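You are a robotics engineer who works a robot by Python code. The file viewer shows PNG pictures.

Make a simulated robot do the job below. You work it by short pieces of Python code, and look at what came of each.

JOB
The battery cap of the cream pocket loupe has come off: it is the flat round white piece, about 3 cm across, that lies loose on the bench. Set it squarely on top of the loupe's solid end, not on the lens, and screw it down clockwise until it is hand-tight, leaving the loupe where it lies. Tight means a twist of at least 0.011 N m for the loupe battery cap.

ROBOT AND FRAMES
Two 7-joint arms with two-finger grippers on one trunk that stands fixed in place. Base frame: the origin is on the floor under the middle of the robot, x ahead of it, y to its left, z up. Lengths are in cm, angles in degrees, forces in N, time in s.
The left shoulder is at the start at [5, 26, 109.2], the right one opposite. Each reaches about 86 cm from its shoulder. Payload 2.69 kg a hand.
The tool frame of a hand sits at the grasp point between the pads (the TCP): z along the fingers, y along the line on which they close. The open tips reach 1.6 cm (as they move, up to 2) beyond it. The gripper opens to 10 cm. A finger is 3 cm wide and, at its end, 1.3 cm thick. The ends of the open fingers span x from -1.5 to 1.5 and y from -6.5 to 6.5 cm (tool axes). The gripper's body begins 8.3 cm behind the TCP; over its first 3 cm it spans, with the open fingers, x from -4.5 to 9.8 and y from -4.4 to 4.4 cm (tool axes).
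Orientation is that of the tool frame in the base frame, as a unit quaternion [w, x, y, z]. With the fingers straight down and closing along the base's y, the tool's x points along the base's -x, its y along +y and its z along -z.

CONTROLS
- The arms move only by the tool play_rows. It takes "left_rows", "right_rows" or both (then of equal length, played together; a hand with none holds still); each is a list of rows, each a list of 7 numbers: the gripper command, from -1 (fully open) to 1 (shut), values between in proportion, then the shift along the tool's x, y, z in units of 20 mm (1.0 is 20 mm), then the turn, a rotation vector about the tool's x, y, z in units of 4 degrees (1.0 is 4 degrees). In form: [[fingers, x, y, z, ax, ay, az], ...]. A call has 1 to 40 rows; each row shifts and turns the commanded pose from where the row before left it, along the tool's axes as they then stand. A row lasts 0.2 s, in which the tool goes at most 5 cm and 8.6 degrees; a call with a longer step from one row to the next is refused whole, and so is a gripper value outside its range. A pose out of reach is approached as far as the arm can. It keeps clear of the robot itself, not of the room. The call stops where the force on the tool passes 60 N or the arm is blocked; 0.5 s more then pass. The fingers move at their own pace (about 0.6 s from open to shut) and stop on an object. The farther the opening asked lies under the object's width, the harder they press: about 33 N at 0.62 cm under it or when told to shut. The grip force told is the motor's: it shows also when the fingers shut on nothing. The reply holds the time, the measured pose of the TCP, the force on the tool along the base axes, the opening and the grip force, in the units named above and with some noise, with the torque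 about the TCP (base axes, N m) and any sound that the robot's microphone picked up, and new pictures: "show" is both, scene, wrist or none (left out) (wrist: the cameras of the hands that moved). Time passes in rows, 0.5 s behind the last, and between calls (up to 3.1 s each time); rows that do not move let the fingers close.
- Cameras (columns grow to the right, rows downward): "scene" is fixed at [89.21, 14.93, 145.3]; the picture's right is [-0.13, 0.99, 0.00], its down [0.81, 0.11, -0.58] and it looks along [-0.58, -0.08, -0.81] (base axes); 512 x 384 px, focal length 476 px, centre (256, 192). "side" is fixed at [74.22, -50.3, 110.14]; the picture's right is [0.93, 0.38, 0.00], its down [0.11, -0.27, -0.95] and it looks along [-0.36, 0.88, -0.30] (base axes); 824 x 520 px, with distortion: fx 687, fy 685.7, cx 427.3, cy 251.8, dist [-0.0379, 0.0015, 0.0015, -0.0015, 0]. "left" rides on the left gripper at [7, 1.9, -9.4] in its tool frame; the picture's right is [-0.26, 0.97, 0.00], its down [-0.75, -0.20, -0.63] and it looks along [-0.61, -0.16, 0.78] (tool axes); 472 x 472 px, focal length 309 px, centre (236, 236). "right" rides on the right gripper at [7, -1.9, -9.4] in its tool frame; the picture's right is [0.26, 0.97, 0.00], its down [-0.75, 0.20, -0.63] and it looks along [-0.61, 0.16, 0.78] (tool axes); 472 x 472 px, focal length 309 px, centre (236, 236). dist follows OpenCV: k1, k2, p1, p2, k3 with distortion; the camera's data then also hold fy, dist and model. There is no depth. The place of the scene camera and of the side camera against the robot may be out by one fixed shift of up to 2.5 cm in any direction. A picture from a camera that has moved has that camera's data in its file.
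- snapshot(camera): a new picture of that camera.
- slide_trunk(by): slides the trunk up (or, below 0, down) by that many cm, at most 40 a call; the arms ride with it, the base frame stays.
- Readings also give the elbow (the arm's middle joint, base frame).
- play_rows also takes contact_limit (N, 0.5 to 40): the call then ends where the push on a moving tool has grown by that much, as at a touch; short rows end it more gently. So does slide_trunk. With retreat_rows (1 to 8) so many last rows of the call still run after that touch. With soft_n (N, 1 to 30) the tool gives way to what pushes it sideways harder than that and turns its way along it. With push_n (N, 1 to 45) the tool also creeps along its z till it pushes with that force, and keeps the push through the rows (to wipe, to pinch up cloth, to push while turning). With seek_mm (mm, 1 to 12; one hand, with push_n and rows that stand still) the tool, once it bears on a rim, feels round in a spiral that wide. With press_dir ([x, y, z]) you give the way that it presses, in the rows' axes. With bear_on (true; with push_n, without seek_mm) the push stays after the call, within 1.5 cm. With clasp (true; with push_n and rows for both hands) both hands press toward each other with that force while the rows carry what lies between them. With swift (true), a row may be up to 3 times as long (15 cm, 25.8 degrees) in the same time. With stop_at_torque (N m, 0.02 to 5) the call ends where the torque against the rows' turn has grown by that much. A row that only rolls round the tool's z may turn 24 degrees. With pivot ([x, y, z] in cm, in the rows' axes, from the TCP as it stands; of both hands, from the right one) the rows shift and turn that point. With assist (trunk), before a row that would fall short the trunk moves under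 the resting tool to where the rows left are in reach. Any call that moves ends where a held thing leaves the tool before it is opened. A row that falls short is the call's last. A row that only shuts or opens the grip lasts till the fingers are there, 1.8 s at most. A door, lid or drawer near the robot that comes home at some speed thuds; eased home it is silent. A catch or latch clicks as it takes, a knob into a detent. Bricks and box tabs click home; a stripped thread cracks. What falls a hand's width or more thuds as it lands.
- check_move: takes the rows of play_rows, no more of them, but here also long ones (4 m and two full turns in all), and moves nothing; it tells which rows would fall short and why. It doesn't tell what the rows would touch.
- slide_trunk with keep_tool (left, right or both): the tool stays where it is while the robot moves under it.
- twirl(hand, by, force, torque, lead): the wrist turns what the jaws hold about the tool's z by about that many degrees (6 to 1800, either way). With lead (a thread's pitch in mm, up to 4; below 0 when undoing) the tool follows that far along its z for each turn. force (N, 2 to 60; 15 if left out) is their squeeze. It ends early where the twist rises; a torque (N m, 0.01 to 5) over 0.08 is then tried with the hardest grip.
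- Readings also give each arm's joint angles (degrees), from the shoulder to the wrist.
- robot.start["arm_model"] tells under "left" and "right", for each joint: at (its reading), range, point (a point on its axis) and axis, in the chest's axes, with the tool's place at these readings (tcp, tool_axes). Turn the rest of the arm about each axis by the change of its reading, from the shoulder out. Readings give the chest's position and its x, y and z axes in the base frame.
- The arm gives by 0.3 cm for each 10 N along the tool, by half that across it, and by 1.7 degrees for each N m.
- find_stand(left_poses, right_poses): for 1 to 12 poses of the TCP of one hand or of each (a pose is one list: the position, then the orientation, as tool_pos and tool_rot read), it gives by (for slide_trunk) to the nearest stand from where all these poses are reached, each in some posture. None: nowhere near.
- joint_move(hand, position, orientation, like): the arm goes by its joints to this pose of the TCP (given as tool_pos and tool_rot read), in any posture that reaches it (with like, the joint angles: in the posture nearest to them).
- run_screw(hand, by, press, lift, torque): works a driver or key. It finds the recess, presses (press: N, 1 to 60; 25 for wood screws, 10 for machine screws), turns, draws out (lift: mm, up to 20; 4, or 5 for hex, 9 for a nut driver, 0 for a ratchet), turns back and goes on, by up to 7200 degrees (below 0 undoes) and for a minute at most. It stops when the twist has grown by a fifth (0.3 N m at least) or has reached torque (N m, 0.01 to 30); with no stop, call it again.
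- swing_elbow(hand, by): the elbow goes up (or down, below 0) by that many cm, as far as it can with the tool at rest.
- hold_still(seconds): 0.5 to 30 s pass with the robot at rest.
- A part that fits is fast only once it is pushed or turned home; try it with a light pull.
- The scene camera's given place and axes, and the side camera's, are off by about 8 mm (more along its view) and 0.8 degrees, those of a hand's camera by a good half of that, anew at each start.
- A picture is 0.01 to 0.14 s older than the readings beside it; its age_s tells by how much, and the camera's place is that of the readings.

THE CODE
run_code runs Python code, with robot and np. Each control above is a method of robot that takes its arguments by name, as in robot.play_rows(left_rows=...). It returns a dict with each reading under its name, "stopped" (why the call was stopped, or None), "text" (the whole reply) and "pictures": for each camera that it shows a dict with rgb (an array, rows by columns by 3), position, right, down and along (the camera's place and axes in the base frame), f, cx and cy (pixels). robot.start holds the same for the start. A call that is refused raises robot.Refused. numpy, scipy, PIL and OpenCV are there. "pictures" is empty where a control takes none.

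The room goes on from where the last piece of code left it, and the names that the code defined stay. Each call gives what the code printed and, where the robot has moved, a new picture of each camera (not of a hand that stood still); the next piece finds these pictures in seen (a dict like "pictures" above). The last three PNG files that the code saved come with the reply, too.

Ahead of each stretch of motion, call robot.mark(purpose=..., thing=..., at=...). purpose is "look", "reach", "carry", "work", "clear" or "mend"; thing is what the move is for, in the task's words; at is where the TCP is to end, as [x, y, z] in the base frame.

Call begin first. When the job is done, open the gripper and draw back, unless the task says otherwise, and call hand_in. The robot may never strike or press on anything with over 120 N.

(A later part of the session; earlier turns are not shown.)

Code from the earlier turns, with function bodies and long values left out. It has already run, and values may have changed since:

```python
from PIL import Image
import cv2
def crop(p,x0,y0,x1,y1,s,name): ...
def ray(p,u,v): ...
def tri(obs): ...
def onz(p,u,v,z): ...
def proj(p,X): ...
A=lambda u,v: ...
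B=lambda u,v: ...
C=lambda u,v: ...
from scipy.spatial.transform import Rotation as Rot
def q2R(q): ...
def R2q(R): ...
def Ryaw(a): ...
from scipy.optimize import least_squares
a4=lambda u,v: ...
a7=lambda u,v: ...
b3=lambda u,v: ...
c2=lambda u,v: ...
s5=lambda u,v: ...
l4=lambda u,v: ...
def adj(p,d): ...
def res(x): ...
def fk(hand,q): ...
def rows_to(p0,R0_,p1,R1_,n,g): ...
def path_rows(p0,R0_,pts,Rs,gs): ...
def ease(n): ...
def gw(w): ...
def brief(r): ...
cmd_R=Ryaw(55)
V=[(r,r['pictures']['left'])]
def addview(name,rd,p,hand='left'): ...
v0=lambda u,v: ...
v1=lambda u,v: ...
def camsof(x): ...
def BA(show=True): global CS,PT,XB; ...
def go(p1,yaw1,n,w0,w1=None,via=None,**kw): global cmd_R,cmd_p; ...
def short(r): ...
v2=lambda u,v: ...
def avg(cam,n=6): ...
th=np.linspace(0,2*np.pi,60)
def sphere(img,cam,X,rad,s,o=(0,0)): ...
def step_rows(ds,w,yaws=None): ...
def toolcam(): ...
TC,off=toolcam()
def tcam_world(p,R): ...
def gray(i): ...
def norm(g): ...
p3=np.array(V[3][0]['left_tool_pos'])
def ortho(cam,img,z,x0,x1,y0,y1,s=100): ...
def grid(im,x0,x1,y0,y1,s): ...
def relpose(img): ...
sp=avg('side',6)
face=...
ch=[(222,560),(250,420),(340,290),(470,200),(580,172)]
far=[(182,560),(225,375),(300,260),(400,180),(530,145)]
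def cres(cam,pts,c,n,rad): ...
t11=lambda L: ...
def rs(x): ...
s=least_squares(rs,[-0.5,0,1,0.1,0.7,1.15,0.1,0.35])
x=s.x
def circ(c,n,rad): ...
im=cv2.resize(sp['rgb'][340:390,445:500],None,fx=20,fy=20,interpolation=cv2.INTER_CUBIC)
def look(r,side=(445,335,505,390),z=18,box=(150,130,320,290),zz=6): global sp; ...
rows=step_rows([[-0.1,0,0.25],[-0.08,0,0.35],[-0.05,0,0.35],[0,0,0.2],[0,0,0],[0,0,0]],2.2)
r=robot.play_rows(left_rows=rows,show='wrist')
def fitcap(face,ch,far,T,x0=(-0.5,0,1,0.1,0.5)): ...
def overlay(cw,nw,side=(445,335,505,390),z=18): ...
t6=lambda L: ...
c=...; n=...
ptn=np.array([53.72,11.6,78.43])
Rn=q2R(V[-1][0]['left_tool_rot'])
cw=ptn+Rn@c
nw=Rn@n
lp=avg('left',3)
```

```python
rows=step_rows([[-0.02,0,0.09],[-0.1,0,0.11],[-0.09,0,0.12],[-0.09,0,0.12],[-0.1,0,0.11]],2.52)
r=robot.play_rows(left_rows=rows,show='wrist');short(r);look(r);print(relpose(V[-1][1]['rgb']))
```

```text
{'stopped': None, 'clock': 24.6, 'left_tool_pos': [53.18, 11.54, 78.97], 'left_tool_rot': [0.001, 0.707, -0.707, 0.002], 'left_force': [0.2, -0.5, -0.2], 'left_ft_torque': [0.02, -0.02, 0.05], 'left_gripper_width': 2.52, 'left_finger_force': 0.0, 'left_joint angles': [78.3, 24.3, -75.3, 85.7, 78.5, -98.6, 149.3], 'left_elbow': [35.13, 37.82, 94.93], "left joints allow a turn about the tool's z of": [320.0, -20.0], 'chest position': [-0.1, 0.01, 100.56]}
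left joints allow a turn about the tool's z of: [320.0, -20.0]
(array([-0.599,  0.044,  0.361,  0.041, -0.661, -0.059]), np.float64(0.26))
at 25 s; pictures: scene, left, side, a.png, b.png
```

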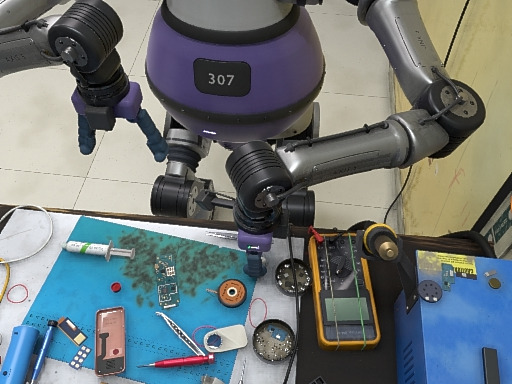

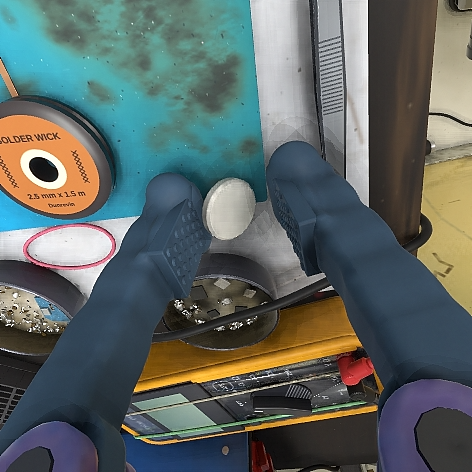

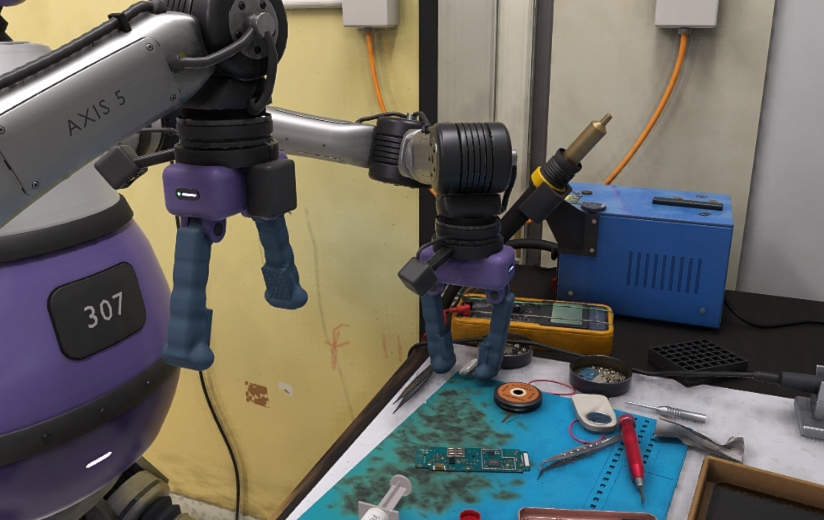

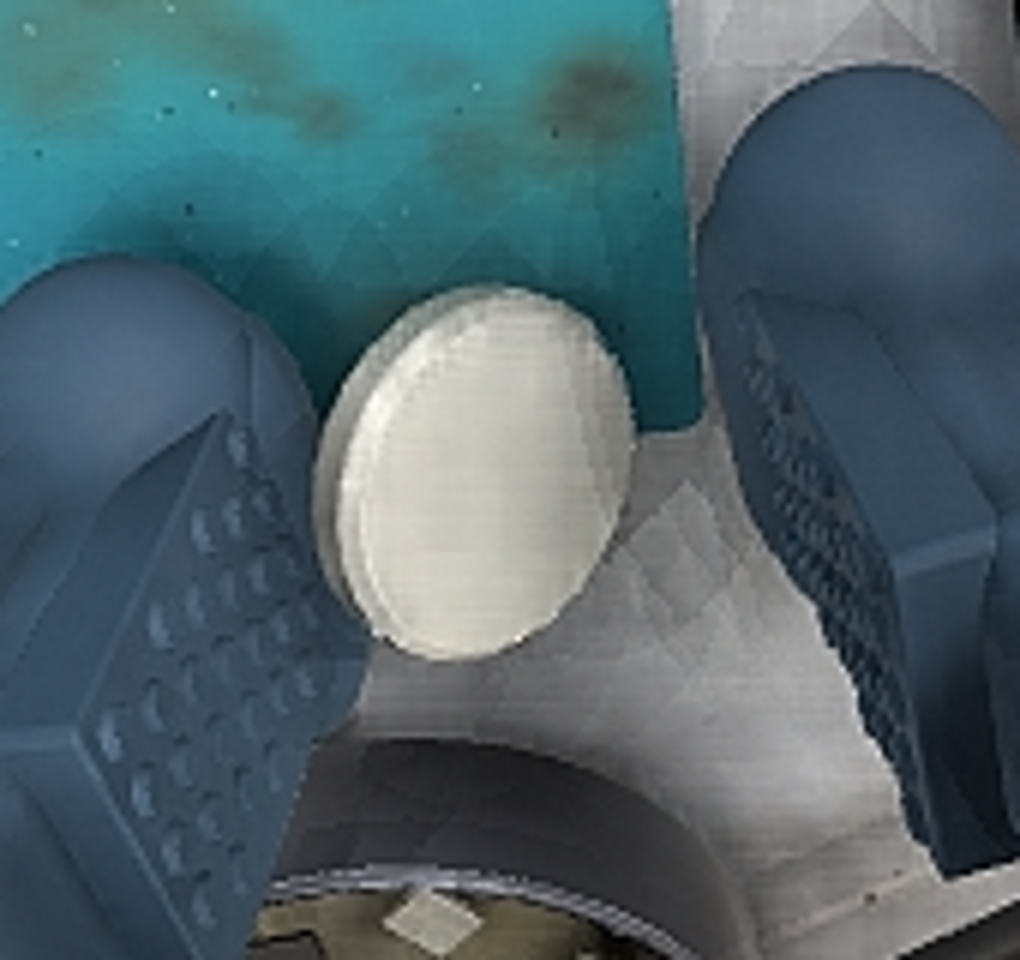

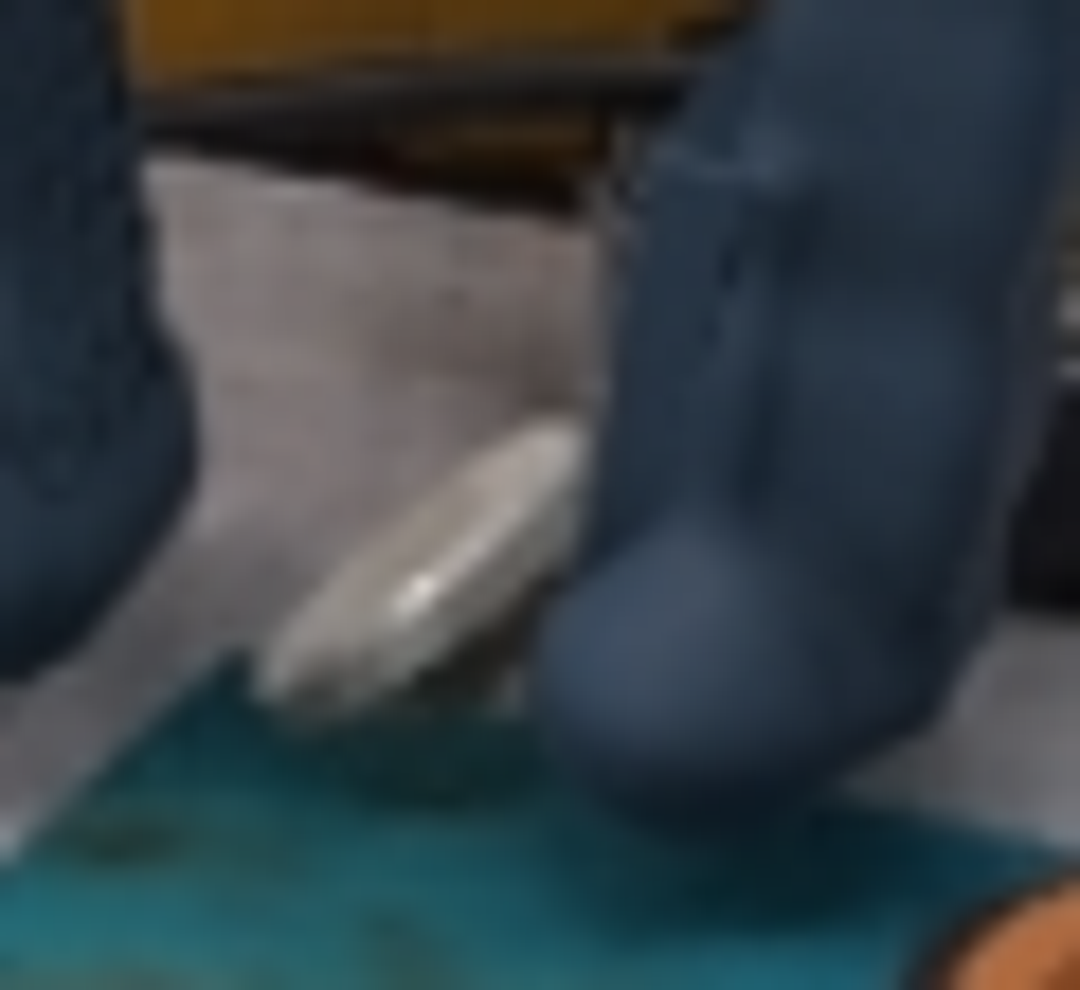

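```python
rows=step_rows([[-0.13,0,0.12],[-0.15,0,0.12],[-0.16,0,0.10],[-0.15,0,0.07]],2.52)
r=robot.play_rows(left_rows=rows,show='wrist');short(r);look(r);print(relpose(V[-1][1]['rgb']))
```

```text
{'stopped': None, 'clock': 25.7, 'left_tool_pos': [52.88, 11.49, 79.3], 'left_tool_rot': [0.001, 0.708, -0.706, 0.002], 'left_force': [-0.2, -0.2, 0.1], 'left_ft_torque': [0.03, -0.03, -0.04], 'left_gripper_width': 2.52, 'left_finger_force': 0.0, 'left_joint angles': [78.4, 24.7, -75.0, 87.0, 78.8, -99.2, 150.2], 'left_elbow': [35.26, 37.96, 94.73], "left joints allow a turn about the tool's z of": [320.0, -20.0], 'chest position': [-0.1, 0.01, 100.56]}
left joints allow a turn about the tool's z of: [320.0, -20.0]
(array([-0.259, -0.103,  0.528, -0.453, -2.014, -0.485]), np.float64(11.03))
at 26 s; pictures: scene, left, side, a.png, b.png
```

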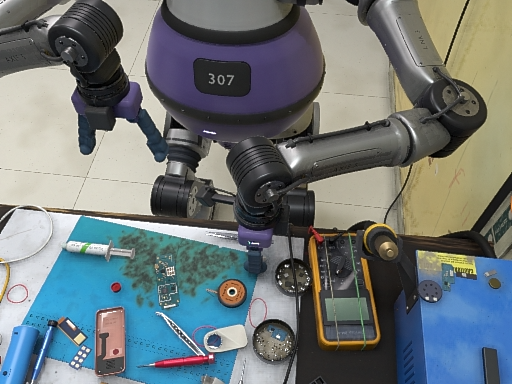

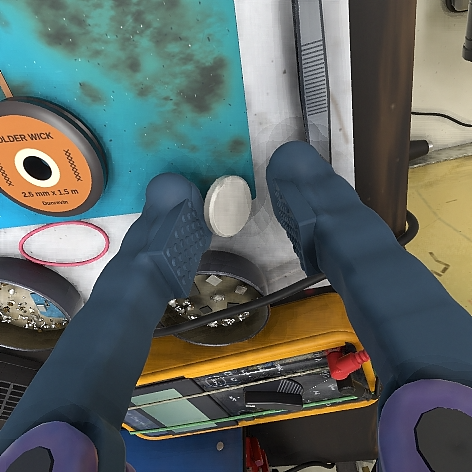

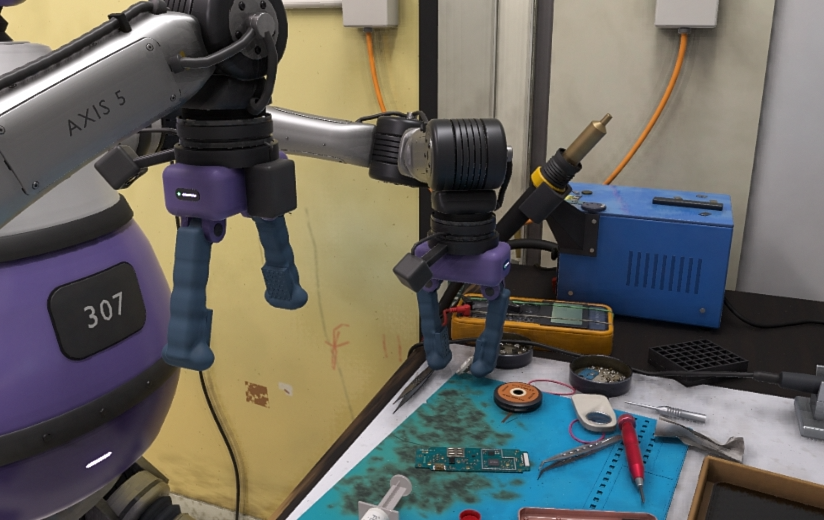

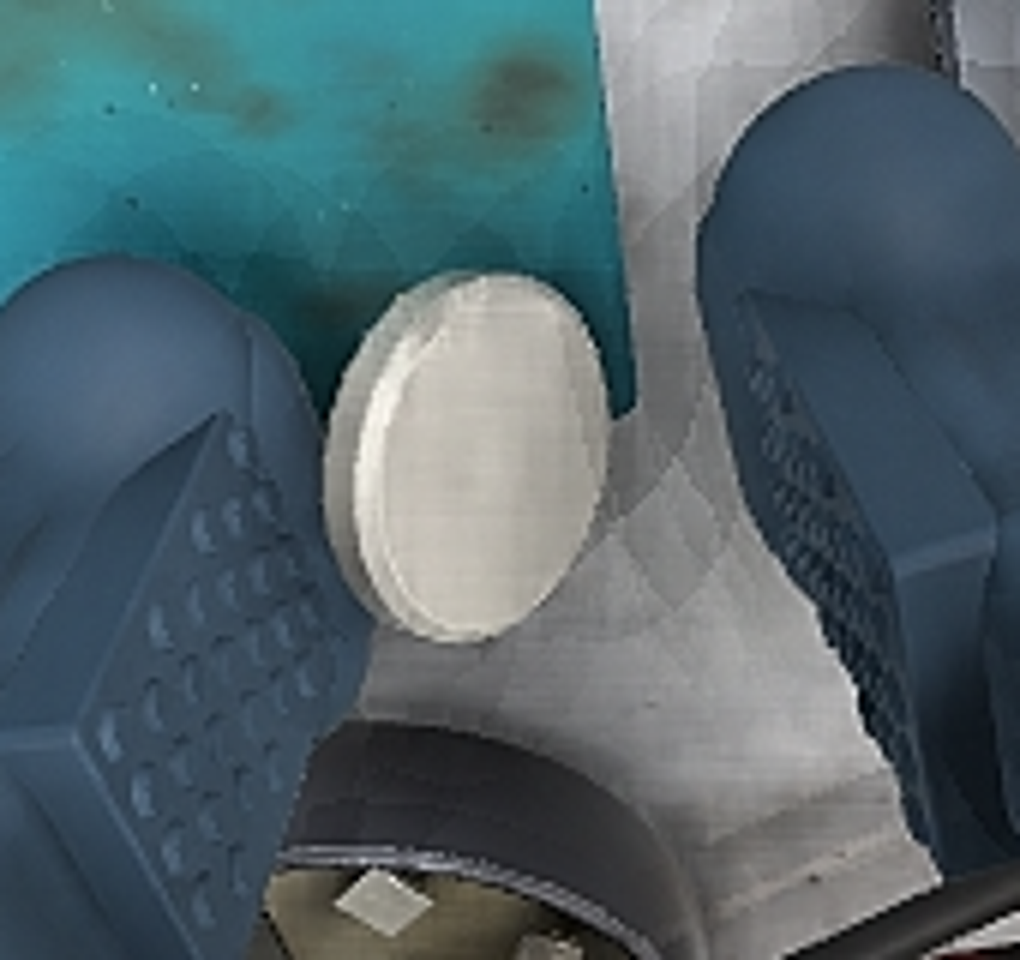

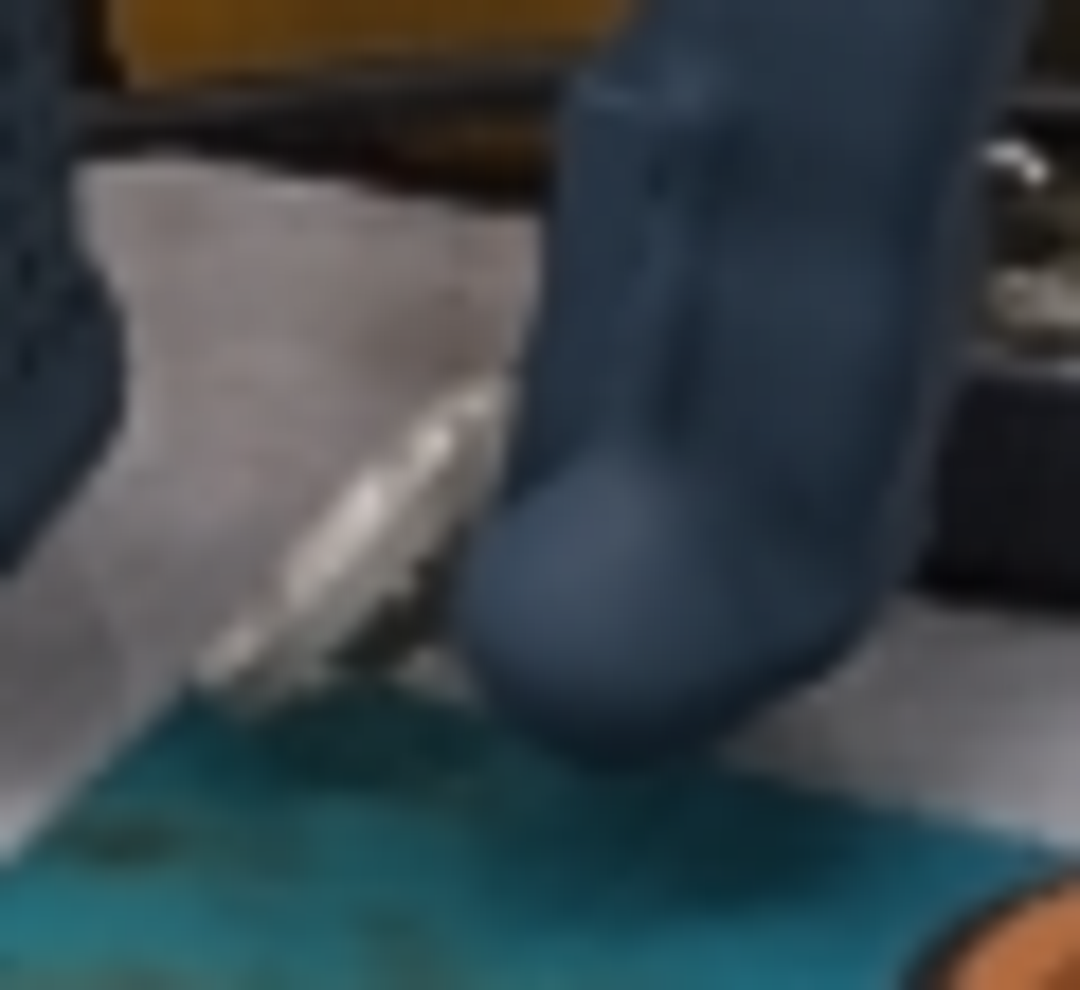

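```python
c,n=fitcap([(384,485),(392,420),(425,355),(470,305),(520,285),(570,310),(600,365),(608,440),(590,520),(550,590),(500,630),(450,622),(405,570)],
 [(355,480),(368,400),(410,330),(470,282),(375,570),(420,625)],[(324,480),(340,390),(390,310),(450,272),(345,570)],t6,x0=(-0.5,0,1,0,1.2))
ptn=np.array([52.72,11.55,79.36]);Rn=q2R(V[-1][0]['left_tool_rot'])
cw=ptn+Rn@c;nw=Rn@n;print(cw,nw);overlay(cw,nw)
```

```text
[-0.45 -0.29  1.66] [ 0.01  0.79 -0.61] tilt 52.6 0.07
[53.00672232 11.9986253  77.69886052] [-0.79493281 -0.00663432  0.6066612 ]
0 low [52.29 11.97 76.76] high [53.72 11.96 78.64]
0.41 low [52.57 11.97 76.46] high [54.09 11.97 78.44]
0.8 low [53.29 11.99 76.75] high [53.99 11.99 77.67]
at 26 s; pictures: b.png
```

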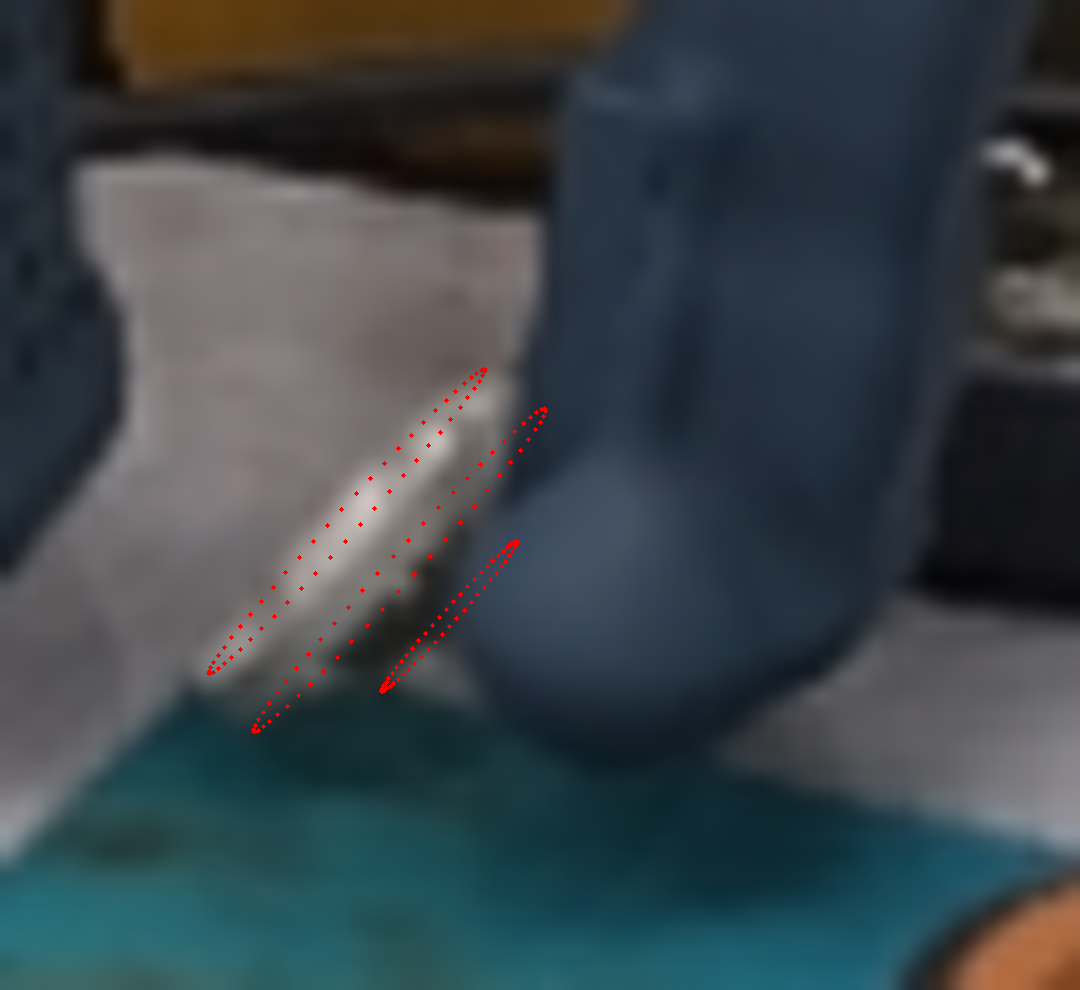

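```python
import time, math
DISC=[(-1.17,0),(1.17,0),(1.25,.1),(1.25,.33),(1.17,.43),(-1.17,.43),(-1.25,.33),(-1.25,.1)]
BOSS=[(-.62,.3),(.62,.3),(.62,.74),(.56,.8),(-.56,.8),(-.62,.74)]
HULL=[(-1.17,0),(1.17,0),(1.25,.1),(1.25,.33),(1.17,.43),(.56,.8),(-.56,.8),(-1.17,.43),(-1.25,.33),(-1.25,.1)]
def sim(state,hand,T,mu_f=1.0,mu_g=0.6,r=0.65,hull=False,floor=None,rec=None,Fmax=15e5,dt=0.002):
    # cgs units; state: com x,z,angle (0 = plain face down); hand(t)->x,z,tilt,asked width; floor: list of (x0,x1,top)
    m=2.5;I=m*0.42;g=981;cz=0.27
    polys=[[(a,b-cz) for a,b in P_] for P_ in ([HULL] if hull else [DISC,BOSS])]
    x,z,a=state;vx=vz=w_=0;W=hand(0)[3];K=6e6;Cd=2e4
    def fing(h,W,s):
        hx,hz,ht,_=h;y=W/2+r;L=9.5-r;zz=-7.5+math.sqrt(L*L-(y-3)**2)
        ct,st=math.cos(ht),math.sin(ht);out=[]
        for yy,z2 in((y,zz),(y+(3-y)*.4,zz+(-7.5-zz)*.4)):
            out.append((hx+s*yy*ct+z2*st,hz+s*yy*st-z2*ct))
        return out
    Fg=0;vmax=0
    for k in range(int(T/dt)):
        h0=hand(k*dt);h1=hand(k*dt+dt);dW=max(-16*dt,min(16*dt,h1[3]-W))
        if dW<0 and Fg>min(Fmax,53e5*(W-h1[3])+2e5):dW=0
        elif dW<0 and Fg>1e5: dW*=0.2
        c,s_=math.cos(a),math.sin(a);cons=[]
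        for P_ in polys:
            Q=[(x+c*p-s_*q,z+s_*p+c*q) for p,q in P_];n=len(Q)
            def circle(cx,cz_,rr):
                best=None
                for i in range(n):
                    ax,az=Q[i];bx,bz=Q[(i+1)%n];ex,ez=bx-ax,bz-az;l2=ex*ex+ez*ez;t=max(0,min(1,((cx-ax)*ex+(cz_-az)*ez)/l2))
                    px,pz=ax+t*ex,az+t*ez;d=math.hypot(px-cx,pz-cz_)
                    if best is None or d<best[0]:best=(d,px,pz)
                d,px,pz=best
                return (px,pz,(px-cx)/d,(pz-cz_)/d,d-rr) if 1e-9<d<rr+.05 else None
            for x0,x1,top in floor:
                for px,pz in Q:
                    if x0<=px<=x1 and top-.12<pz<top+.06:cons.append([px,pz,0,1,pz-top,0,0,mu_g,0,0,0])
                for xe in(x0+.08,x1-.08):
                    q=circle(xe,top-.08,.08)
                    if q:cons.append(list(q)+[0,0,mu_g,0,0,0])
            for s in(-1,1):
                A_,B_=fing(h0,W,s);A1,B1=fing(h1,W+dW,s);ux,uz=(A1[0]-A_[0])/dt,(A1[1]-A_[1])/dt
                q=circle(A_[0],A_[1],r)
                if q:cons.append(list(q)+[ux,uz,mu_f,0,0,s])
                ex,ez=B_[0]-A_[0],B_[1]-A_[1];l2=ex*ex+ez*ez
                for px,pz in Q:
                    t=((px-A_[0])*ex+(pz-A_[1])*ez)/l2
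                    if 0.01<t<1:
                        dx,dz=px-A_[0]-t*ex,pz-A_[1]-t*ez;d=math.hypot(dx,dz)
                        if d<r+.05:cons.append([px,pz,dx/d,dz/d,d-r,ux,uz,mu_f,0,0,s])
        vz-=g*dt;gam=1/(dt*(Cd+dt*K));beta=dt*K/(Cd+dt*K)
        for it in range(40):
            for q in cons:
                px,pz,nx,nz,d,ux,uz,mu,ln,lt,s=q;rx,rz=px-x,pz-z
                rn=rx*nz-rz*nx;vn=(vx-ux)*nx+(vz-uz)*nz+w_*rn
                l=max(0,ln-(vn+(d/dt if d>0 else beta*d/dt)+gam*ln)/(1/m+rn*rn/I+gam));dl=l-ln;q[8]=l
                vx+=dl*nx/m;vz+=dl*nz/m;w_+=dl*rn/I
                tx,tz=-nz,nx;rt=rx*tz-rz*tx;vt=(vx-ux)*tx+(vz-uz)*tz+w_*rt
                l2=max(-mu*l,min(mu*l,lt-vt/(1/m+rt*rt/I)));dl=l2-lt;q[9]=l2
                vx+=dl*tx/m;vz+=dl*tz/m;w_+=dl*rt/I
        Fg=sum(-q[10]*(q[8]*q[2]-q[9]*q[3]) for q in cons)/dt/2
        x+=vx*dt;z+=vz*dt;a+=w_*dt;W+=dW;vmax=max(vmax,math.hypot(vx,vz))
        if rec is not None and k%25==0:rec.append((k*dt,x,z,a,W,[fing(h1,W,s) for s in(-1,1)]))
    return dict(x=round(x,2),z=round(z,2),ang=round(math.degrees(a),1),W=round(W,2),F=round(Fg/1e5,1),vmax=round(vmax))
def mkhand(keys,ws):
    ks=np.array(keys,float)
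    def h(t): return (float(np.interp(t,ks[:,0],ks[:,1])),float(np.interp(t,ks[:,0],ks[:,2])),math.radians(float(np.interp(t,ks[:,0],ks[:,3]))),[w for tt,w in ws if tt<=t][-1])
    return h
FL=[(-0.0,30,0.0),(-30,30,-0.18)]
# x from the mat's near edge (52.0), z from the mat's top; cap angle 180+52.6
a0=math.radians(232.6);st=(1.0+0.27*0.795,1.21-0.27*0.607,a0)
hx,hz=0.76,2.83
plans={
'close now':([(0,hx,hz,0),(2,hx,hz,0)],[(0,2.52),(0.1,0.55)]),
'lower.3,close':([(0,hx,hz,0),(.1,hx,hz,0),(.4,hx,hz-.35,0),(2,hx,hz-.35,0)],[(0,2.52),(0.5,0.55)]),
'arc,lower,close':([(0,hx,hz,0),(.1,hx,hz,0),(.4,hx-.4,hz+.35,0),(.7,hx-.35,hz-.35,0),(2,hx-.35,hz-.35,0)],[(0,2.52),(0.8,0.55)]),
'half close,lower,close':([(0,hx,hz,0),(.3,hx,hz,0),(.7,hx,hz-.4,0),(2,hx,hz-.4,0)],[(0,2.52),(0.1,1.5),(0.8,0.55)]),
}
t0=time.time()
for nm,(ks,ws) in plans.items():
    for mf,mg,rr,hl in((1,.6,.65,False),(1,.6,.65,True),(1,.4,.85,False),(.5,.5,.65,False),(1.5,.6,.65,True)):
        print(nm,(mf,mg,rr,hl),sim(st,mkhand(ks,ws),ws[-1][0]+.4,mf,mg,rr,hl,FL))
print(time.time()-t0)
```

```text
close now (1, 0.6, 0.65, False) {'x': 0.49, 'z': 1.12, 'ang': 250.3, 'W': 0.57, 'F': 3.5, 'vmax': 10}
close now (1, 0.6, 0.65, True) {'x': 0.45, 'z': 1.09, 'ang': 247.8, 'W': 0.57, 'F': 3.2, 'vmax': 8}
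close now (1, 0.4, 0.85, False) {'x': 0.46, 'z': 1.09, 'ang': 245.5, 'W': 0.55, 'F': 1.1, 'vmax': 8}
close now (0.5, 0.5, 0.65, False) {'x': 0.49, 'z': 1.14, 'ang': 249.2, 'W': 0.58, 'F': 3.9, 'vmax': 8}
close now (1.5, 0.6, 0.65, True) {'x': 0.48, 'z': 0.94, 'ang': 252.0, 'W': 0.55, 'F': 1.7, 'vmax': 9}
lower.3,close (1, 0.6, 0.65, False) {'x': 0.51, 'z': 0.89, 'ang': 255.7, 'W': 0.6, 'F': 5.0, 'vmax': 8}
lower.3,close (1, 0.6, 0.65, True) {'x': 0.5, 'z': 0.89, 'ang': 254.0, 'W': 0.6, 'F': 4.8, 'vmax': 8}
lower.3,close (1, 0.4, 0.85, False) {'x': 0.35, 'z': 0.75, 'ang': 240.0, 'W': 0.56, 'F': 2.4, 'vmax': 16}
lower.3,close (0.5, 0.5, 0.65, False) {'x': 0.5, 'z': 0.95, 'ang': 252.1, 'W': 0.61, 'F': 5.7, 'vmax': 8}
lower.3,close (1.5, 0.6, 0.65, True) {'x': 0.46, 'z': 0.6, 'ang': 251.5, 'W': 0.55, 'F': 2.3, 'vmax': 8}
arc,lower,close (1, 0.6, 0.65, False) {'x': 0.14, 'z': 0.77, 'ang': 253.8, 'W': 0.58, 'F': 4.0, 'vmax': 17}
arc,lower,close (1, 0.6, 0.65, True) {'x': 0.19, 'z': 0.63, 'ang': 260.3, 'W': 0.57, 'F': 3.4, 'vmax': 11}
arc,lower,close (1, 0.4, 0.85, False) {'x': 0.09, 'z': 0.85, 'ang': 243.3, 'W': 0.56, 'F': 2.8, 'vmax': 17}
arc,lower,close (0.5, 0.5, 0.65, False) {'x': 0.12, 'z': 0.89, 'ang': 243.9, 'W': 0.6, 'F': 4.8, 'vmax': 17}
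arc,lower,close (1.5, 0.6, 0.65, True) {'x': 0.09, 'z': 0.6, 'ang': 249.2, 'W': 0.55, 'F': 2.1, 'vmax': 7}
half close,lower,close (1, 0.6, 0.65, False) {'x': 0.51, 'z': 0.79, 'ang': 258.0, 'W': 0.6, 'F': 5.5, 'vmax': 9}
half close,lower,close (1, 0.6, 0.65, True) {'x': 0.41, 'z': 0.65, 'ang': 244.4, 'W': 0.56, 'F': 2.6, 'vmax': 8}
half close,lower,close (1, 0.4, 0.85, False) {'x': 0.36, 'z': 0.75, 'ang': 239.8, 'W': 0.56, 'F': 2.7, 'vmax': 17}
half close,lower,close (0.5, 0.5, 0.65, False) {'x': 0.49, 'z': 0.91, 'ang': 247.8, 'W': 0.62, 'F': 5.8, 'vmax': 11}
half close,lower,close (1.5, 0.6, 0.65, True) {'x': 0.48, 'z': 0.52, 'ang': 253.3, 'W': 0.55, 'F': 2.3, 'vmax': 10}
4.883477210998535
at 26 s; pictures: none, as the robot has not moved
```

```python
HY=((1,.6,.65,False),(1,.6,.65,True),(1,.4,.85,False),(.5,.5,.65,False),(1.5,.6,.65,True),(1.2,.5,.75,False))
def planX(ax,az,w1,lx,lz,mx=0.0):
    return ([(0,hx,hz,0),(.1,hx,hz,0),(.3,hx+ax*.4,hz+az*.58,0),(.5,hx+ax,hz+az,0),(.8,hx+ax,hz+az,0),(1.0,hx+ax+mx,hz+az,0),(1.4,hx+ax+mx+lx,hz+az+lz,0),(3,hx+ax+mx+lx,hz+az+lz,0)],[(0,2.52),(0.6,w1),(1.5,0.55)])
for args in((-.55,.5,1.3,.35,-.85),(-.65,.5,1.3,.45,-.85),(-.7,.55,1.5,.6,-.9),(-.45,.45,1.2,.3,-.8,-.1)):
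    ks,ws=planX(*args)
    for hyp in HY:
        rec=[];o=sim(st,mkhand(ks,ws),1.9,*hyp,FL,rec)
        print(args,hyp,[(round(q[1],2),round(math.degrees(q[3])-180)) for q in (rec[11],rec[15],rec[29])],o)
```

```text
(-0.55, 0.5, 1.3, 0.35, -0.85) (1, 0.6, 0.65, False) [(0.91, 68), (0.44, 79), (0.47, 54)] {'x': 0.3, 'z': 0.75, 'ang': 253.4, 'W': 0.58, 'F': 3.5, 'vmax': 12}
(-0.55, 0.5, 1.3, 0.35, -0.85) (1, 0.6, 0.65, True) [(0.87, 70), (0.15, 103), (0.2, 101)] {'x': 0.43, 'z': 1.27, 'ang': 271.4, 'W': 0.61, 'F': 5.5, 'vmax': 8}
(-0.55, 0.5, 1.3, 0.35, -0.85) (1, 0.4, 0.85, False) [(0.9, 69), (0.49, 81), (0.25, 43)] {'x': 0.23, 'z': 0.75, 'ang': 243.3, 'W': 0.55, 'F': 1.5, 'vmax': 21}
(-0.55, 0.5, 1.3, 0.35, -0.85) (0.5, 0.5, 0.65, False) [(0.91, 68), (0.01, 101), (0.59, 74)] {'x': 0.43, 'z': 1.21, 'ang': 271.8, 'W': 0.61, 'F': 5.4, 'vmax': 12}
(-0.55, 0.5, 1.3, 0.35, -0.85) (1.5, 0.6, 0.65, True) [(0.87, 70), (0.37, 78), (0.1, 21)] {'x': -0.23, 'z': 0.47, 'ang': 199.0, 'W': 0.55, 'F': -0.3, 'vmax': 9}
(-0.55, 0.5, 1.3, 0.35, -0.85) (1.2, 0.5, 0.75, False) [(0.9, 69), (0.47, 81), (0.24, 43)] {'x': 0.24, 'z': 0.74, 'ang': 244.6, 'W': 0.55, 'F': 1.9, 'vmax': 19}
(-0.65, 0.5, 1.3, 0.45, -0.85) (1, 0.6, 0.65, False) [(0.86, 71), (0.34, 80), (0.47, 54)] {'x': 0.3, 'z': 0.75, 'ang': 253.4, 'W': 0.58, 'F': 3.5, 'vmax': 13}
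(-0.65, 0.5, 1.3, 0.45, -0.85) (1, 0.6, 0.65, True) [(0.8, 73), (0.04, 107), (0.2, 100)] {'x': 0.43, 'z': 1.26, 'ang': 271.3, 'W': 0.61, 'F': 5.5, 'vmax': 8}
(-0.65, 0.5, 1.3, 0.45, -0.85) (1, 0.4, 0.85, False) [(0.84, 71), (0.4, 82), (0.26, 44)] {'x': 0.23, 'z': 0.75, 'ang': 243.3, 'W': 0.55, 'F': 1.5, 'vmax': 19}
(-0.65, 0.5, 1.3, 0.45, -0.85) (0.5, 0.5, 0.65, False) [(0.86, 71), (-0.07, 102), (0.58, 72)] {'x': 0.43, 'z': 1.21, 'ang': 271.8, 'W': 0.61, 'F': 5.4, 'vmax': 12}
(-0.65, 0.5, 1.3, 0.45, -0.85) (1.5, 0.6, 0.65, True) [(0.79, 72), (0.29, 81), (0.19, 38)] {'x': -0.02, 'z': 0.65, 'ang': 229.1, 'W': 0.57, 'F': 3.5, 'vmax': 10}
(-0.65, 0.5, 1.3, 0.45, -0.85) (1.2, 0.5, 0.75, False) [(0.85, 71), (0.38, 82), (0.45, 54)] {'x': 0.25, 'z': 0.8, 'ang': 246.7, 'W': 0.56, 'F': 2.7, 'vmax': 13}
(-0.7, 0.55, 1.5, 0.6, -0.9) (1, 0.6, 0.65, False) [(0.83, 72), (0.41, 80), (0.64, 51)] {'x': 0.37, 'z': 0.86, 'ang': 243.7, 'W': 0.58, 'F': 3.9, 'vmax': 17}
(-0.7, 0.55, 1.5, 0.6, -0.9) (1, 0.6, 0.65, True) [(0.77, 75), (0.08, 106), (0.2, 100)] {'x': 0.55, 'z': 1.18, 'ang': 276.0, 'W': 0.61, 'F': 5.7, 'vmax': 8}
(-0.7, 0.55, 1.5, 0.6, -0.9) (1, 0.4, 0.85, False) [(0.82, 73), (0.48, 83), (0.62, 52)] {'x': 0.33, 'z': 0.82, 'ang': 243.8, 'W': 0.55, 'F': 2.1, 'vmax': 16}
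(-0.7, 0.55, 1.5, 0.6, -0.9) (0.5, 0.5, 0.65, False) [(0.83, 72), (-0.07, 108), (0.31, 91)] {'x': 0.53, 'z': 1.21, 'ang': 271.7, 'W': 0.61, 'F': 5.4, 'vmax': 15}
(-0.7, 0.55, 1.5, 0.6, -0.9) (1.5, 0.6, 0.65, True) [(0.77, 74), (0.36, 81), (0.35, 34)] {'x': 0.03, 'z': 0.65, 'ang': 225.0, 'W': 0.56, 'F': 2.9, 'vmax': 7}
(-0.7, 0.55, 1.5, 0.6, -0.9) (1.2, 0.5, 0.75, False) [(0.82, 73), (0.45, 82), (0.49, 46)] {'x': 0.31, 'z': 0.75, 'ang': 243.0, 'W': 0.55, 'F': 1.7, 'vmax': 17}
(-0.45, 0.45, 1.2, 0.3, -0.8, -0.1) (1, 0.6, 0.65, False) [(0.96, 66), (0.46, 77), (0.4, 56)] {'x': 0.22, 'z': 0.86, 'ang': 245.0, 'W': 0.59, 'F': 4.0, 'vmax': 11}
(-0.45, 0.45, 1.2, 0.3, -0.8, -0.1) (1, 0.6, 0.65, True) [(0.93, 67), (0.25, 98), (0.2, 101)] {'x': 0.38, 'z': 1.29, 'ang': 271.5, 'W': 0.61, 'F': 5.4, 'vmax': 8}
(-0.45, 0.45, 1.2, 0.3, -0.8, -0.1) (1, 0.4, 0.85, False) [(0.95, 66), (0.23, 92), (0.41, 58)] {'x': 0.23, 'z': 0.9, 'ang': 247.5, 'W': 0.57, 'F': 3.3, 'vmax': 14}
(-0.45, 0.45, 1.2, 0.3, -0.8, -0.1) (0.5, 0.5, 0.65, False) [(0.96, 66), (0.33, 82), (0.5, 75)] {'x': 0.38, 'z': 1.21, 'ang': 271.8, 'W': 0.61, 'F': 5.3, 'vmax': 7}
(-0.45, 0.45, 1.2, 0.3, -0.8, -0.1) (1.5, 0.6, 0.65, True) [(0.93, 67), (0.39, 75), (0.17, 43)] {'x': 0.23, 'z': 0.48, 'ang': 252.6, 'W': 0.55, 'F': 1.0, 'vmax': 11}
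(-0.45, 0.45, 1.2, 0.3, -0.8, -0.1) (1.2, 0.5, 0.75, False) [(0.96, 66), (0.49, 79), (0.41, 57)] {'x': 0.21, 'z': 0.81, 'ang': 249.4, 'W': 0.56, 'F': 3.1, 'vmax': 15}
at 26 s; pictures: none, as the robot has not moved
```

```python
import os
print(os.cpu_count())
def tip2tcp(x,z,t,L=1.35): return (x-L*math.sin(math.radians(t)),z+L*math.cos(math.radians(t)),t)
def mkplan(stages):
    # stages: (tipmid x, tipmid z, tilt, width ordered after arrival)
    ks=[(0,hx,hz,0),(.06,hx,hz,0)];ws=[(0,2.52)];t=.06;marks=[]
    for x,z,tl,w in stages:
        t+=.3;ks.append((t,)+tip2tcp(x,z,tl))
        if w is not None:
            ws.append((t+.02,w));t+=.3;ks.append((t,)+tip2tcp(x,z,tl))
        marks.append(t)
    return ks,ws,marks
def evalplan(stages,hys=HY,st_=None,verbose=True):
    ks,ws,marks=mkplan(stages);outs=[]
    for hyp in hys:
        rec=[];o=sim(st_ or st,mkhand(ks,ws),marks[-1]+.06,*hyp,FL,rec)
        tr=[]
        for mk in marks:
            q=min(rec,key=lambda q:abs(q[0]-mk));tr.append((round(q[1],2),round(q[2],2),round(math.degrees(q[3])-180)))
        if verbose:print(hyp,tr,o['W'],o['F'])
        outs.append(o)
    return outs
print(hz-1.35)
for stg in ([(0.35,1.7,0,None),(-0.05,1.9,0,1.2),(-0.2,1.9,0,None),(0.25,1.15,0,0.55)],
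            [(0.35,1.45,8,None),(-0.1,1.3,16,1.4),(-0.4,1.3,18,None),(-0.1,1.15,18,0.55)],
            [(0.3,1.4,10,None),(-0.25,1.2,20,1.7),(-0.5,1.25,22,1.2),(-0.2,1.15,20,0.55)]):
    print(stg);evalplan(stg)
```

```text
2
1.48
[(0.35, 1.7, 0, None), (-0.05, 1.9, 0, 1.2), (-0.2, 1.9, 0, None), (0.25, 1.15, 0, 0.55)]
(1, 0.6, 0.65, False) [(0.98, 1.15, 64), (-0.13, 1.17, 91), (-0.33, 1.12, 101), (0.15, 1.04, 97)] 0.61 5.9
(1, 0.6, 0.65, True) [(0.91, 1.13, 62), (-0.09, 1.25, 107), (-0.16, 1.23, 110), (0.12, 1.33, 93)] 0.61 5.4
(1, 0.4, 0.85, False) [(0.95, 1.13, 62), (-0.26, 1.15, 96), (-0.33, 1.13, 100), (0.06, 1.14, 85)] 0.6 5.0
(0.5, 0.5, 0.65, False) [(0.98, 1.15, 64), (-0.05, 1.24, 108), (-0.12, 1.22, 112), (0.12, 1.37, 93)] 0.61 5.4
(1.5, 0.6, 0.65, True) [(0.91, 1.13, 62), (-0.26, 1.14, 97), (-0.33, 1.12, 101), (0.15, 1.04, 97)] 0.61 5.9
(1.2, 0.5, 0.75, False) [(0.97, 1.14, 63), (0.13, 1.18, 79), (0.04, 1.06, 80), (-0.03, 0.88, 67)] 0.57 3.3
[(0.35, 1.45, 8, None), (-0.1, 1.3, 16, 1.4), (-0.4, 1.3, 18, None), (-0.1, 1.15, 18, 0.55)]
(1, 0.6, 0.65, False) [(0.96, 1.16, 66), (-0.48, 1.07, 107), (-0.68, 1.01, 117), (-0.18, 1.03, 114)] 0.61 5.6
(1, 0.6, 0.65, True) [(0.89, 1.14, 63), (-0.48, 1.07, 107), (-0.68, 1.01, 117), (-0.18, 1.03, 114)] 0.61 5.6
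(1, 0.4, 0.85, False) [(0.91, 1.15, 64), (0.01, 1.06, 78), (-0.26, 1.06, 83), (-0.32, 0.96, 84)] 0.6 5.0
(0.5, 0.5, 0.65, False) [(0.96, 1.16, 66), (-0.45, 1.14, 116), (-0.59, 1.07, 124), (-0.26, 1.22, 109)] 0.61 5.3
(1.5, 0.6, 0.65, True) [(0.89, 1.13, 62), (-0.05, 1.06, 79), (-0.31, 1.06, 83), (-0.22, 0.77, 96)] 0.59 4.7
(1.2, 0.5, 0.75, False) [(0.92, 1.15, 64), (-0.06, 1.03, 72), (-0.28, 1.04, 78), (-0.28, 0.88, 88)] 0.6 4.7
[(0.3, 1.4, 10, None), (-0.25, 1.2, 20, 1.7), (-0.5, 1.25, 22, 1.2), (-0.2, 1.15, 20, 0.55)]
(1, 0.6, 0.65, False) [(0.9, 1.17, 67), (-0.78, 1.02, 116), (-0.75, 1.03, 114), (-0.23, 0.95, 118)] 0.61 6.5
(1, 0.6, 0.65, True) [(0.84, 1.15, 64), (-0.74, 0.99, 120), (-0.71, 1.0, 119), (-0.26, 1.02, 117)] 0.61 5.4
(1, 0.4, 0.85, False) [(0.86, 1.16, 65), (-0.18, 1.01, 69), (-0.52, 1.06, 80), (-0.41, 0.97, 86)] 0.6 5.1
(0.5, 0.5, 0.65, False) [(0.9, 1.17, 67), (-0.66, 1.03, 125), (-0.66, 1.03, 124), (-0.35, 1.18, 112)] 0.6 5.3
(1.5, 0.6, 0.65, True) [(0.84, 1.14, 63), (-0.79, 1.03, 115), (-0.76, 1.03, 113), (-0.22, 0.94, 119)] 0.61 6.1
(1.2, 0.5, 0.75, False) [(0.87, 1.16, 65), (-0.21, 1.07, 90), (-0.54, 1.07, 87), (-0.32, 0.81, 100)] 0.6 4.8
at 26 s; pictures: none, as the robot has not moved
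```

```python
t0=time.time()
for stg in ([(0.3,1.7,10,None),(-0.2,1.75,20,1.3),(-0.45,1.8,20,None),(-0.15,1.15,20,0.55)],
            [(0.35,1.75,8,None),(-0.05,1.9,16,1.2),(-0.35,1.9,16,None),(0.0,1.15,16,0.55)],
            [(0.4,1.85,0,None),(0.1,2.15,0,1.1),(-0.1,2.15,0,None),(0.25,1.2,0,0.55)],
            [(0.4,1.8,5,None),(0.05,2.0,10,1.1),(-0.25,2.0,10,None),(0.1,1.2,10,0.55)],
            [(0.4,1.8,5,None),(0.05,2.0,10,1.4),(-0.4,2.05,10,None),(0.1,1.2,10,0.55)]):
    print(stg);evalplan(stg)
print(time.time()-t0)
```

```text
[(0.3, 1.7, 10, None), (-0.2, 1.75, 20, 1.3), (-0.45, 1.8, 20, None), (-0.15, 1.15, 20, 0.55)]
(1, 0.6, 0.65, False) [(0.93, 1.18, 67), (0.12, 1.23, 88), (-0.21, 1.15, 95), (-0.22, 1.02, 116)] 0.61 5.7
(1, 0.6, 0.65, True) [(0.92, 1.18, 68), (-0.36, 1.18, 113), (-0.47, 1.14, 119), (-0.31, 1.21, 112)] 0.61 5.2
(1, 0.4, 0.85, False) [(0.92, 1.18, 68), (0.2, 1.24, 94), (-0.01, 1.25, 98), (-0.26, 0.74, 97)] 0.57 3.3
(0.5, 0.5, 0.65, False) [(0.93, 1.18, 67), (0.11, 1.23, 88), (-0.33, 1.12, 101), (-0.3, 1.16, 111)] 0.61 5.3
(1.5, 0.6, 0.65, True) [(0.92, 1.18, 68), (-0.28, 1.06, 115), (-0.42, 1.02, 118), (-0.22, 1.07, 117)] 0.61 5.6
(1.2, 0.5, 0.75, False) [(0.92, 1.18, 68), (0.15, 1.23, 91), (-0.05, 1.24, 94), (-0.26, 0.74, 97)] 0.58 4.2
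[(0.35, 1.75, 8, None), (-0.05, 1.9, 16, 1.2), (-0.35, 1.9, 16, None), (0.0, 1.15, 16, 0.55)]
(1, 0.6, 0.65, False) [(0.96, 1.16, 66), (0.29, 1.25, 90), (0.03, 1.24, 92), (-0.2, 0.9, 79)] 0.61 5.5
(1, 0.6, 0.65, True) [(0.96, 1.17, 66), (0.2, 1.25, 91), (-0.35, 1.21, 114), (-0.17, 1.27, 107)] 0.6 5.4
(1, 0.4, 0.85, False) [(0.95, 1.17, 66), (-0.06, 1.22, 113), (-0.2, 1.17, 120), (-0.17, 1.28, 110)] 0.61 5.4
(0.5, 0.5, 0.65, False) [(0.96, 1.16, 66), (0.29, 1.25, 90), (0.03, 1.24, 92), (-0.1, 1.09, 111)] 0.6 5.4
(1.5, 0.6, 0.65, True) [(0.96, 1.17, 66), (0.37, 1.15, 87), (0.16, 1.08, 95), (-0.17, 1.28, 108)] 0.61 5.3
(1.2, 0.5, 0.75, False) [(0.96, 1.17, 66), (0.33, 1.25, 93), (0.11, 1.24, 98), (-0.15, 0.71, 90)] 0.57 3.4
[(0.4, 1.85, 0, None), (0.1, 2.15, 0, 1.1), (-0.1, 2.15, 0, None), (0.25, 1.2, 0, 0.55)]
(1, 0.6, 0.65, False) [(1.02, 1.14, 63), (0.38, 1.25, 88), (0.2, 1.24, 89), (-0.04, 0.88, 66)] 0.58 3.5
(1, 0.6, 0.65, True) [(0.99, 1.15, 64), (0.11, 1.25, 105), (0.0, 1.23, 110), (0.12, 1.38, 93)] 0.61 5.4
(1, 0.4, 0.85, False) [(1.0, 1.14, 63), (0.1, 1.25, 105), (-0.02, 1.23, 111), (0.13, 1.37, 94)] 0.61 5.4
(0.5, 0.5, 0.65, False) [(1.02, 1.14, 63), (0.33, 1.25, 90), (0.21, 1.25, 92), (0.12, 1.28, 93)] 0.61 5.5
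(1.5, 0.6, 0.65, True) [(0.99, 1.15, 64), (0.27, 1.24, 83), (0.08, 1.23, 83), (-0.18, 0.61, 61)] 0.55 1.1
(1.2, 0.5, 0.75, False) [(1.01, 1.14, 63), (0.42, 1.25, 89), (0.25, 1.24, 90), (-0.03, 0.9, 68)] 0.57 2.9
[(0.4, 1.8, 5, None), (0.05, 2.0, 10, 1.1), (-0.25, 2.0, 10, None), (0.1, 1.2, 10, 0.55)]
(1, 0.6, 0.65, False) [(1.0, 1.15, 64), (0.36, 1.25, 89), (0.09, 1.24, 91), (-0.04, 0.99, 95)] 0.6 5.1
(1, 0.6, 0.65, True) [(0.99, 1.15, 64), (0.29, 1.25, 92), (0.03, 1.24, 95), (0.02, 1.03, 107)] 0.61 5.7
(1, 0.4, 0.85, False) [(0.99, 1.15, 64), (0.05, 1.24, 107), (-0.1, 1.21, 115), (-0.04, 1.31, 105)] 0.61 5.5
(0.5, 0.5, 0.65, False) [(1.0, 1.15, 64), (0.36, 1.25, 89), (0.09, 1.24, 91), (-0.06, 1.01, 92)] 0.61 5.2
(1.5, 0.6, 0.65, True) [(0.99, 1.15, 64), (0.39, 1.16, 86), (0.25, 1.15, 93), (-0.05, 1.29, 103)] 0.61 5.5
(1.2, 0.5, 0.75, False) [(1.0, 1.15, 64), (0.39, 1.25, 91), (0.16, 1.24, 95), (-0.13, 0.93, 76)] 0.59 4.2
[(0.4, 1.8, 5, None), (0.05, 2.0, 10, 1.4), (-0.4, 2.05, 10, None), (0.1, 1.2, 10, 0.55)]
(1, 0.6, 0.65, False) [(1.0, 1.15, 64), (-0.04, 1.22, 112), (-0.25, 1.15, 122), (-0.06, 1.34, 104)] 0.61 5.4
(1, 0.6, 0.65, True) [(0.99, 1.15, 64), (-0.04, 1.22, 112), (-0.25, 1.15, 122), (-0.06, 1.34, 104)] 0.61 5.4
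(1, 0.4, 0.85, False) [(0.99, 1.15, 64), (0.09, 1.25, 106), (-0.27, 1.14, 123), (0.68, 0.27, 180)] 0.55 0.0
(0.5, 0.5, 0.65, False) [(1.0, 1.15, 64), (-0.04, 1.22, 112), (-0.25, 1.15, 122), (-0.05, 1.32, 104)] 0.61 5.4
(1.5, 0.6, 0.65, True) [(0.99, 1.15, 64), (0.45, 1.17, 82), (0.24, 1.17, 94), (-0.06, 1.35, 103)] 0.61 5.4
(1.2, 0.5, 0.75, False) [(1.0, 1.15, 64), (0.49, 1.25, 88), (0.21, 1.25, 98), (0.04, 0.62, 97)] 0.57 2.9
19.19452214241028
at 26 s; pictures: none, as the robot has not moved
```

```python
def Rtilt(t,yaw=90): return Ryaw(yaw)@Rot.from_euler('x',t,degrees=True).as_matrix()
cur_t=0.0
def tipmove(steps,w,yaw=90,L=1.35,**kw):
    # steps: (dx,dy,dz of the point between the fingertips in base axes, absolute lean)
    global cur_t,cmd_R
    p=np.zeros(3);R_=Rtilt(cur_t,yaw);tip=p+R_[:,2]*L;pts=[];Rs=[]
    for dx,dy,dz,t in steps:
        tip=tip+[dx,dy,dz];Rk=Rtilt(t,yaw);pts.append(tip-Rk[:,2]*L);Rs.append(Rk)
    ws=w if isinstance(w,list) else [w]*len(steps)
    r=robot.play_rows(left_rows=path_rows(p,R_,pts,Rs,[gw(q) for q in ws]),**kw)
    cur_t=steps[-1][3];cmd_R=Rs[-1]
    r['tip']=np.array(r['left_tool_pos'])+q2R(r['left_tool_rot'])[:,2]*L
    return r
steps=[(-0.06,0,0.09,0.8),(-0.09,0,0.10,2),(-0.1,0,0.08,3.5),(-0.1,0,0.07,5),(-0.1,0,0.05,6.8),(-0.1,0,0.04,8.6),(-0.09,0,0.04,10.4),(-0.07,0,0.03,12)]
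r=tipmove(steps,2.52,show='wrist');short(r);print(r['tip']);look(r,side=(435,335,495,390))
```

```text
{'stopped': None, 'clock': 27.6, 'left_tool_pos': [51.76, 11.51, 79.72], 'left_tool_rot': [-0.072, 0.704, -0.702, 0.074], 'left_force': [-0.1, -0.1, -1.0], 'left_ft_torque': [-0.05, 0.01, -0.02], 'left_gripper_width': 2.52, 'left_finger_force': 0.1, 'left_joint angles': [77.8, 28.8, -75.9, 99.6, 69.7, -95.2, 157.4], 'left_elbow': [34.63, 40.47, 94.92], "left joints allow a turn about the tool's z of": [330.0, -20.0], 'chest position': [-0.1, 0.01, 100.56]}
left joints allow a turn about the tool's z of: [330.0, -20.0]
[52.03738319 11.50659487 78.3988085 ]
at 28 s; pictures: scene, left, side, a.png, b.png
```

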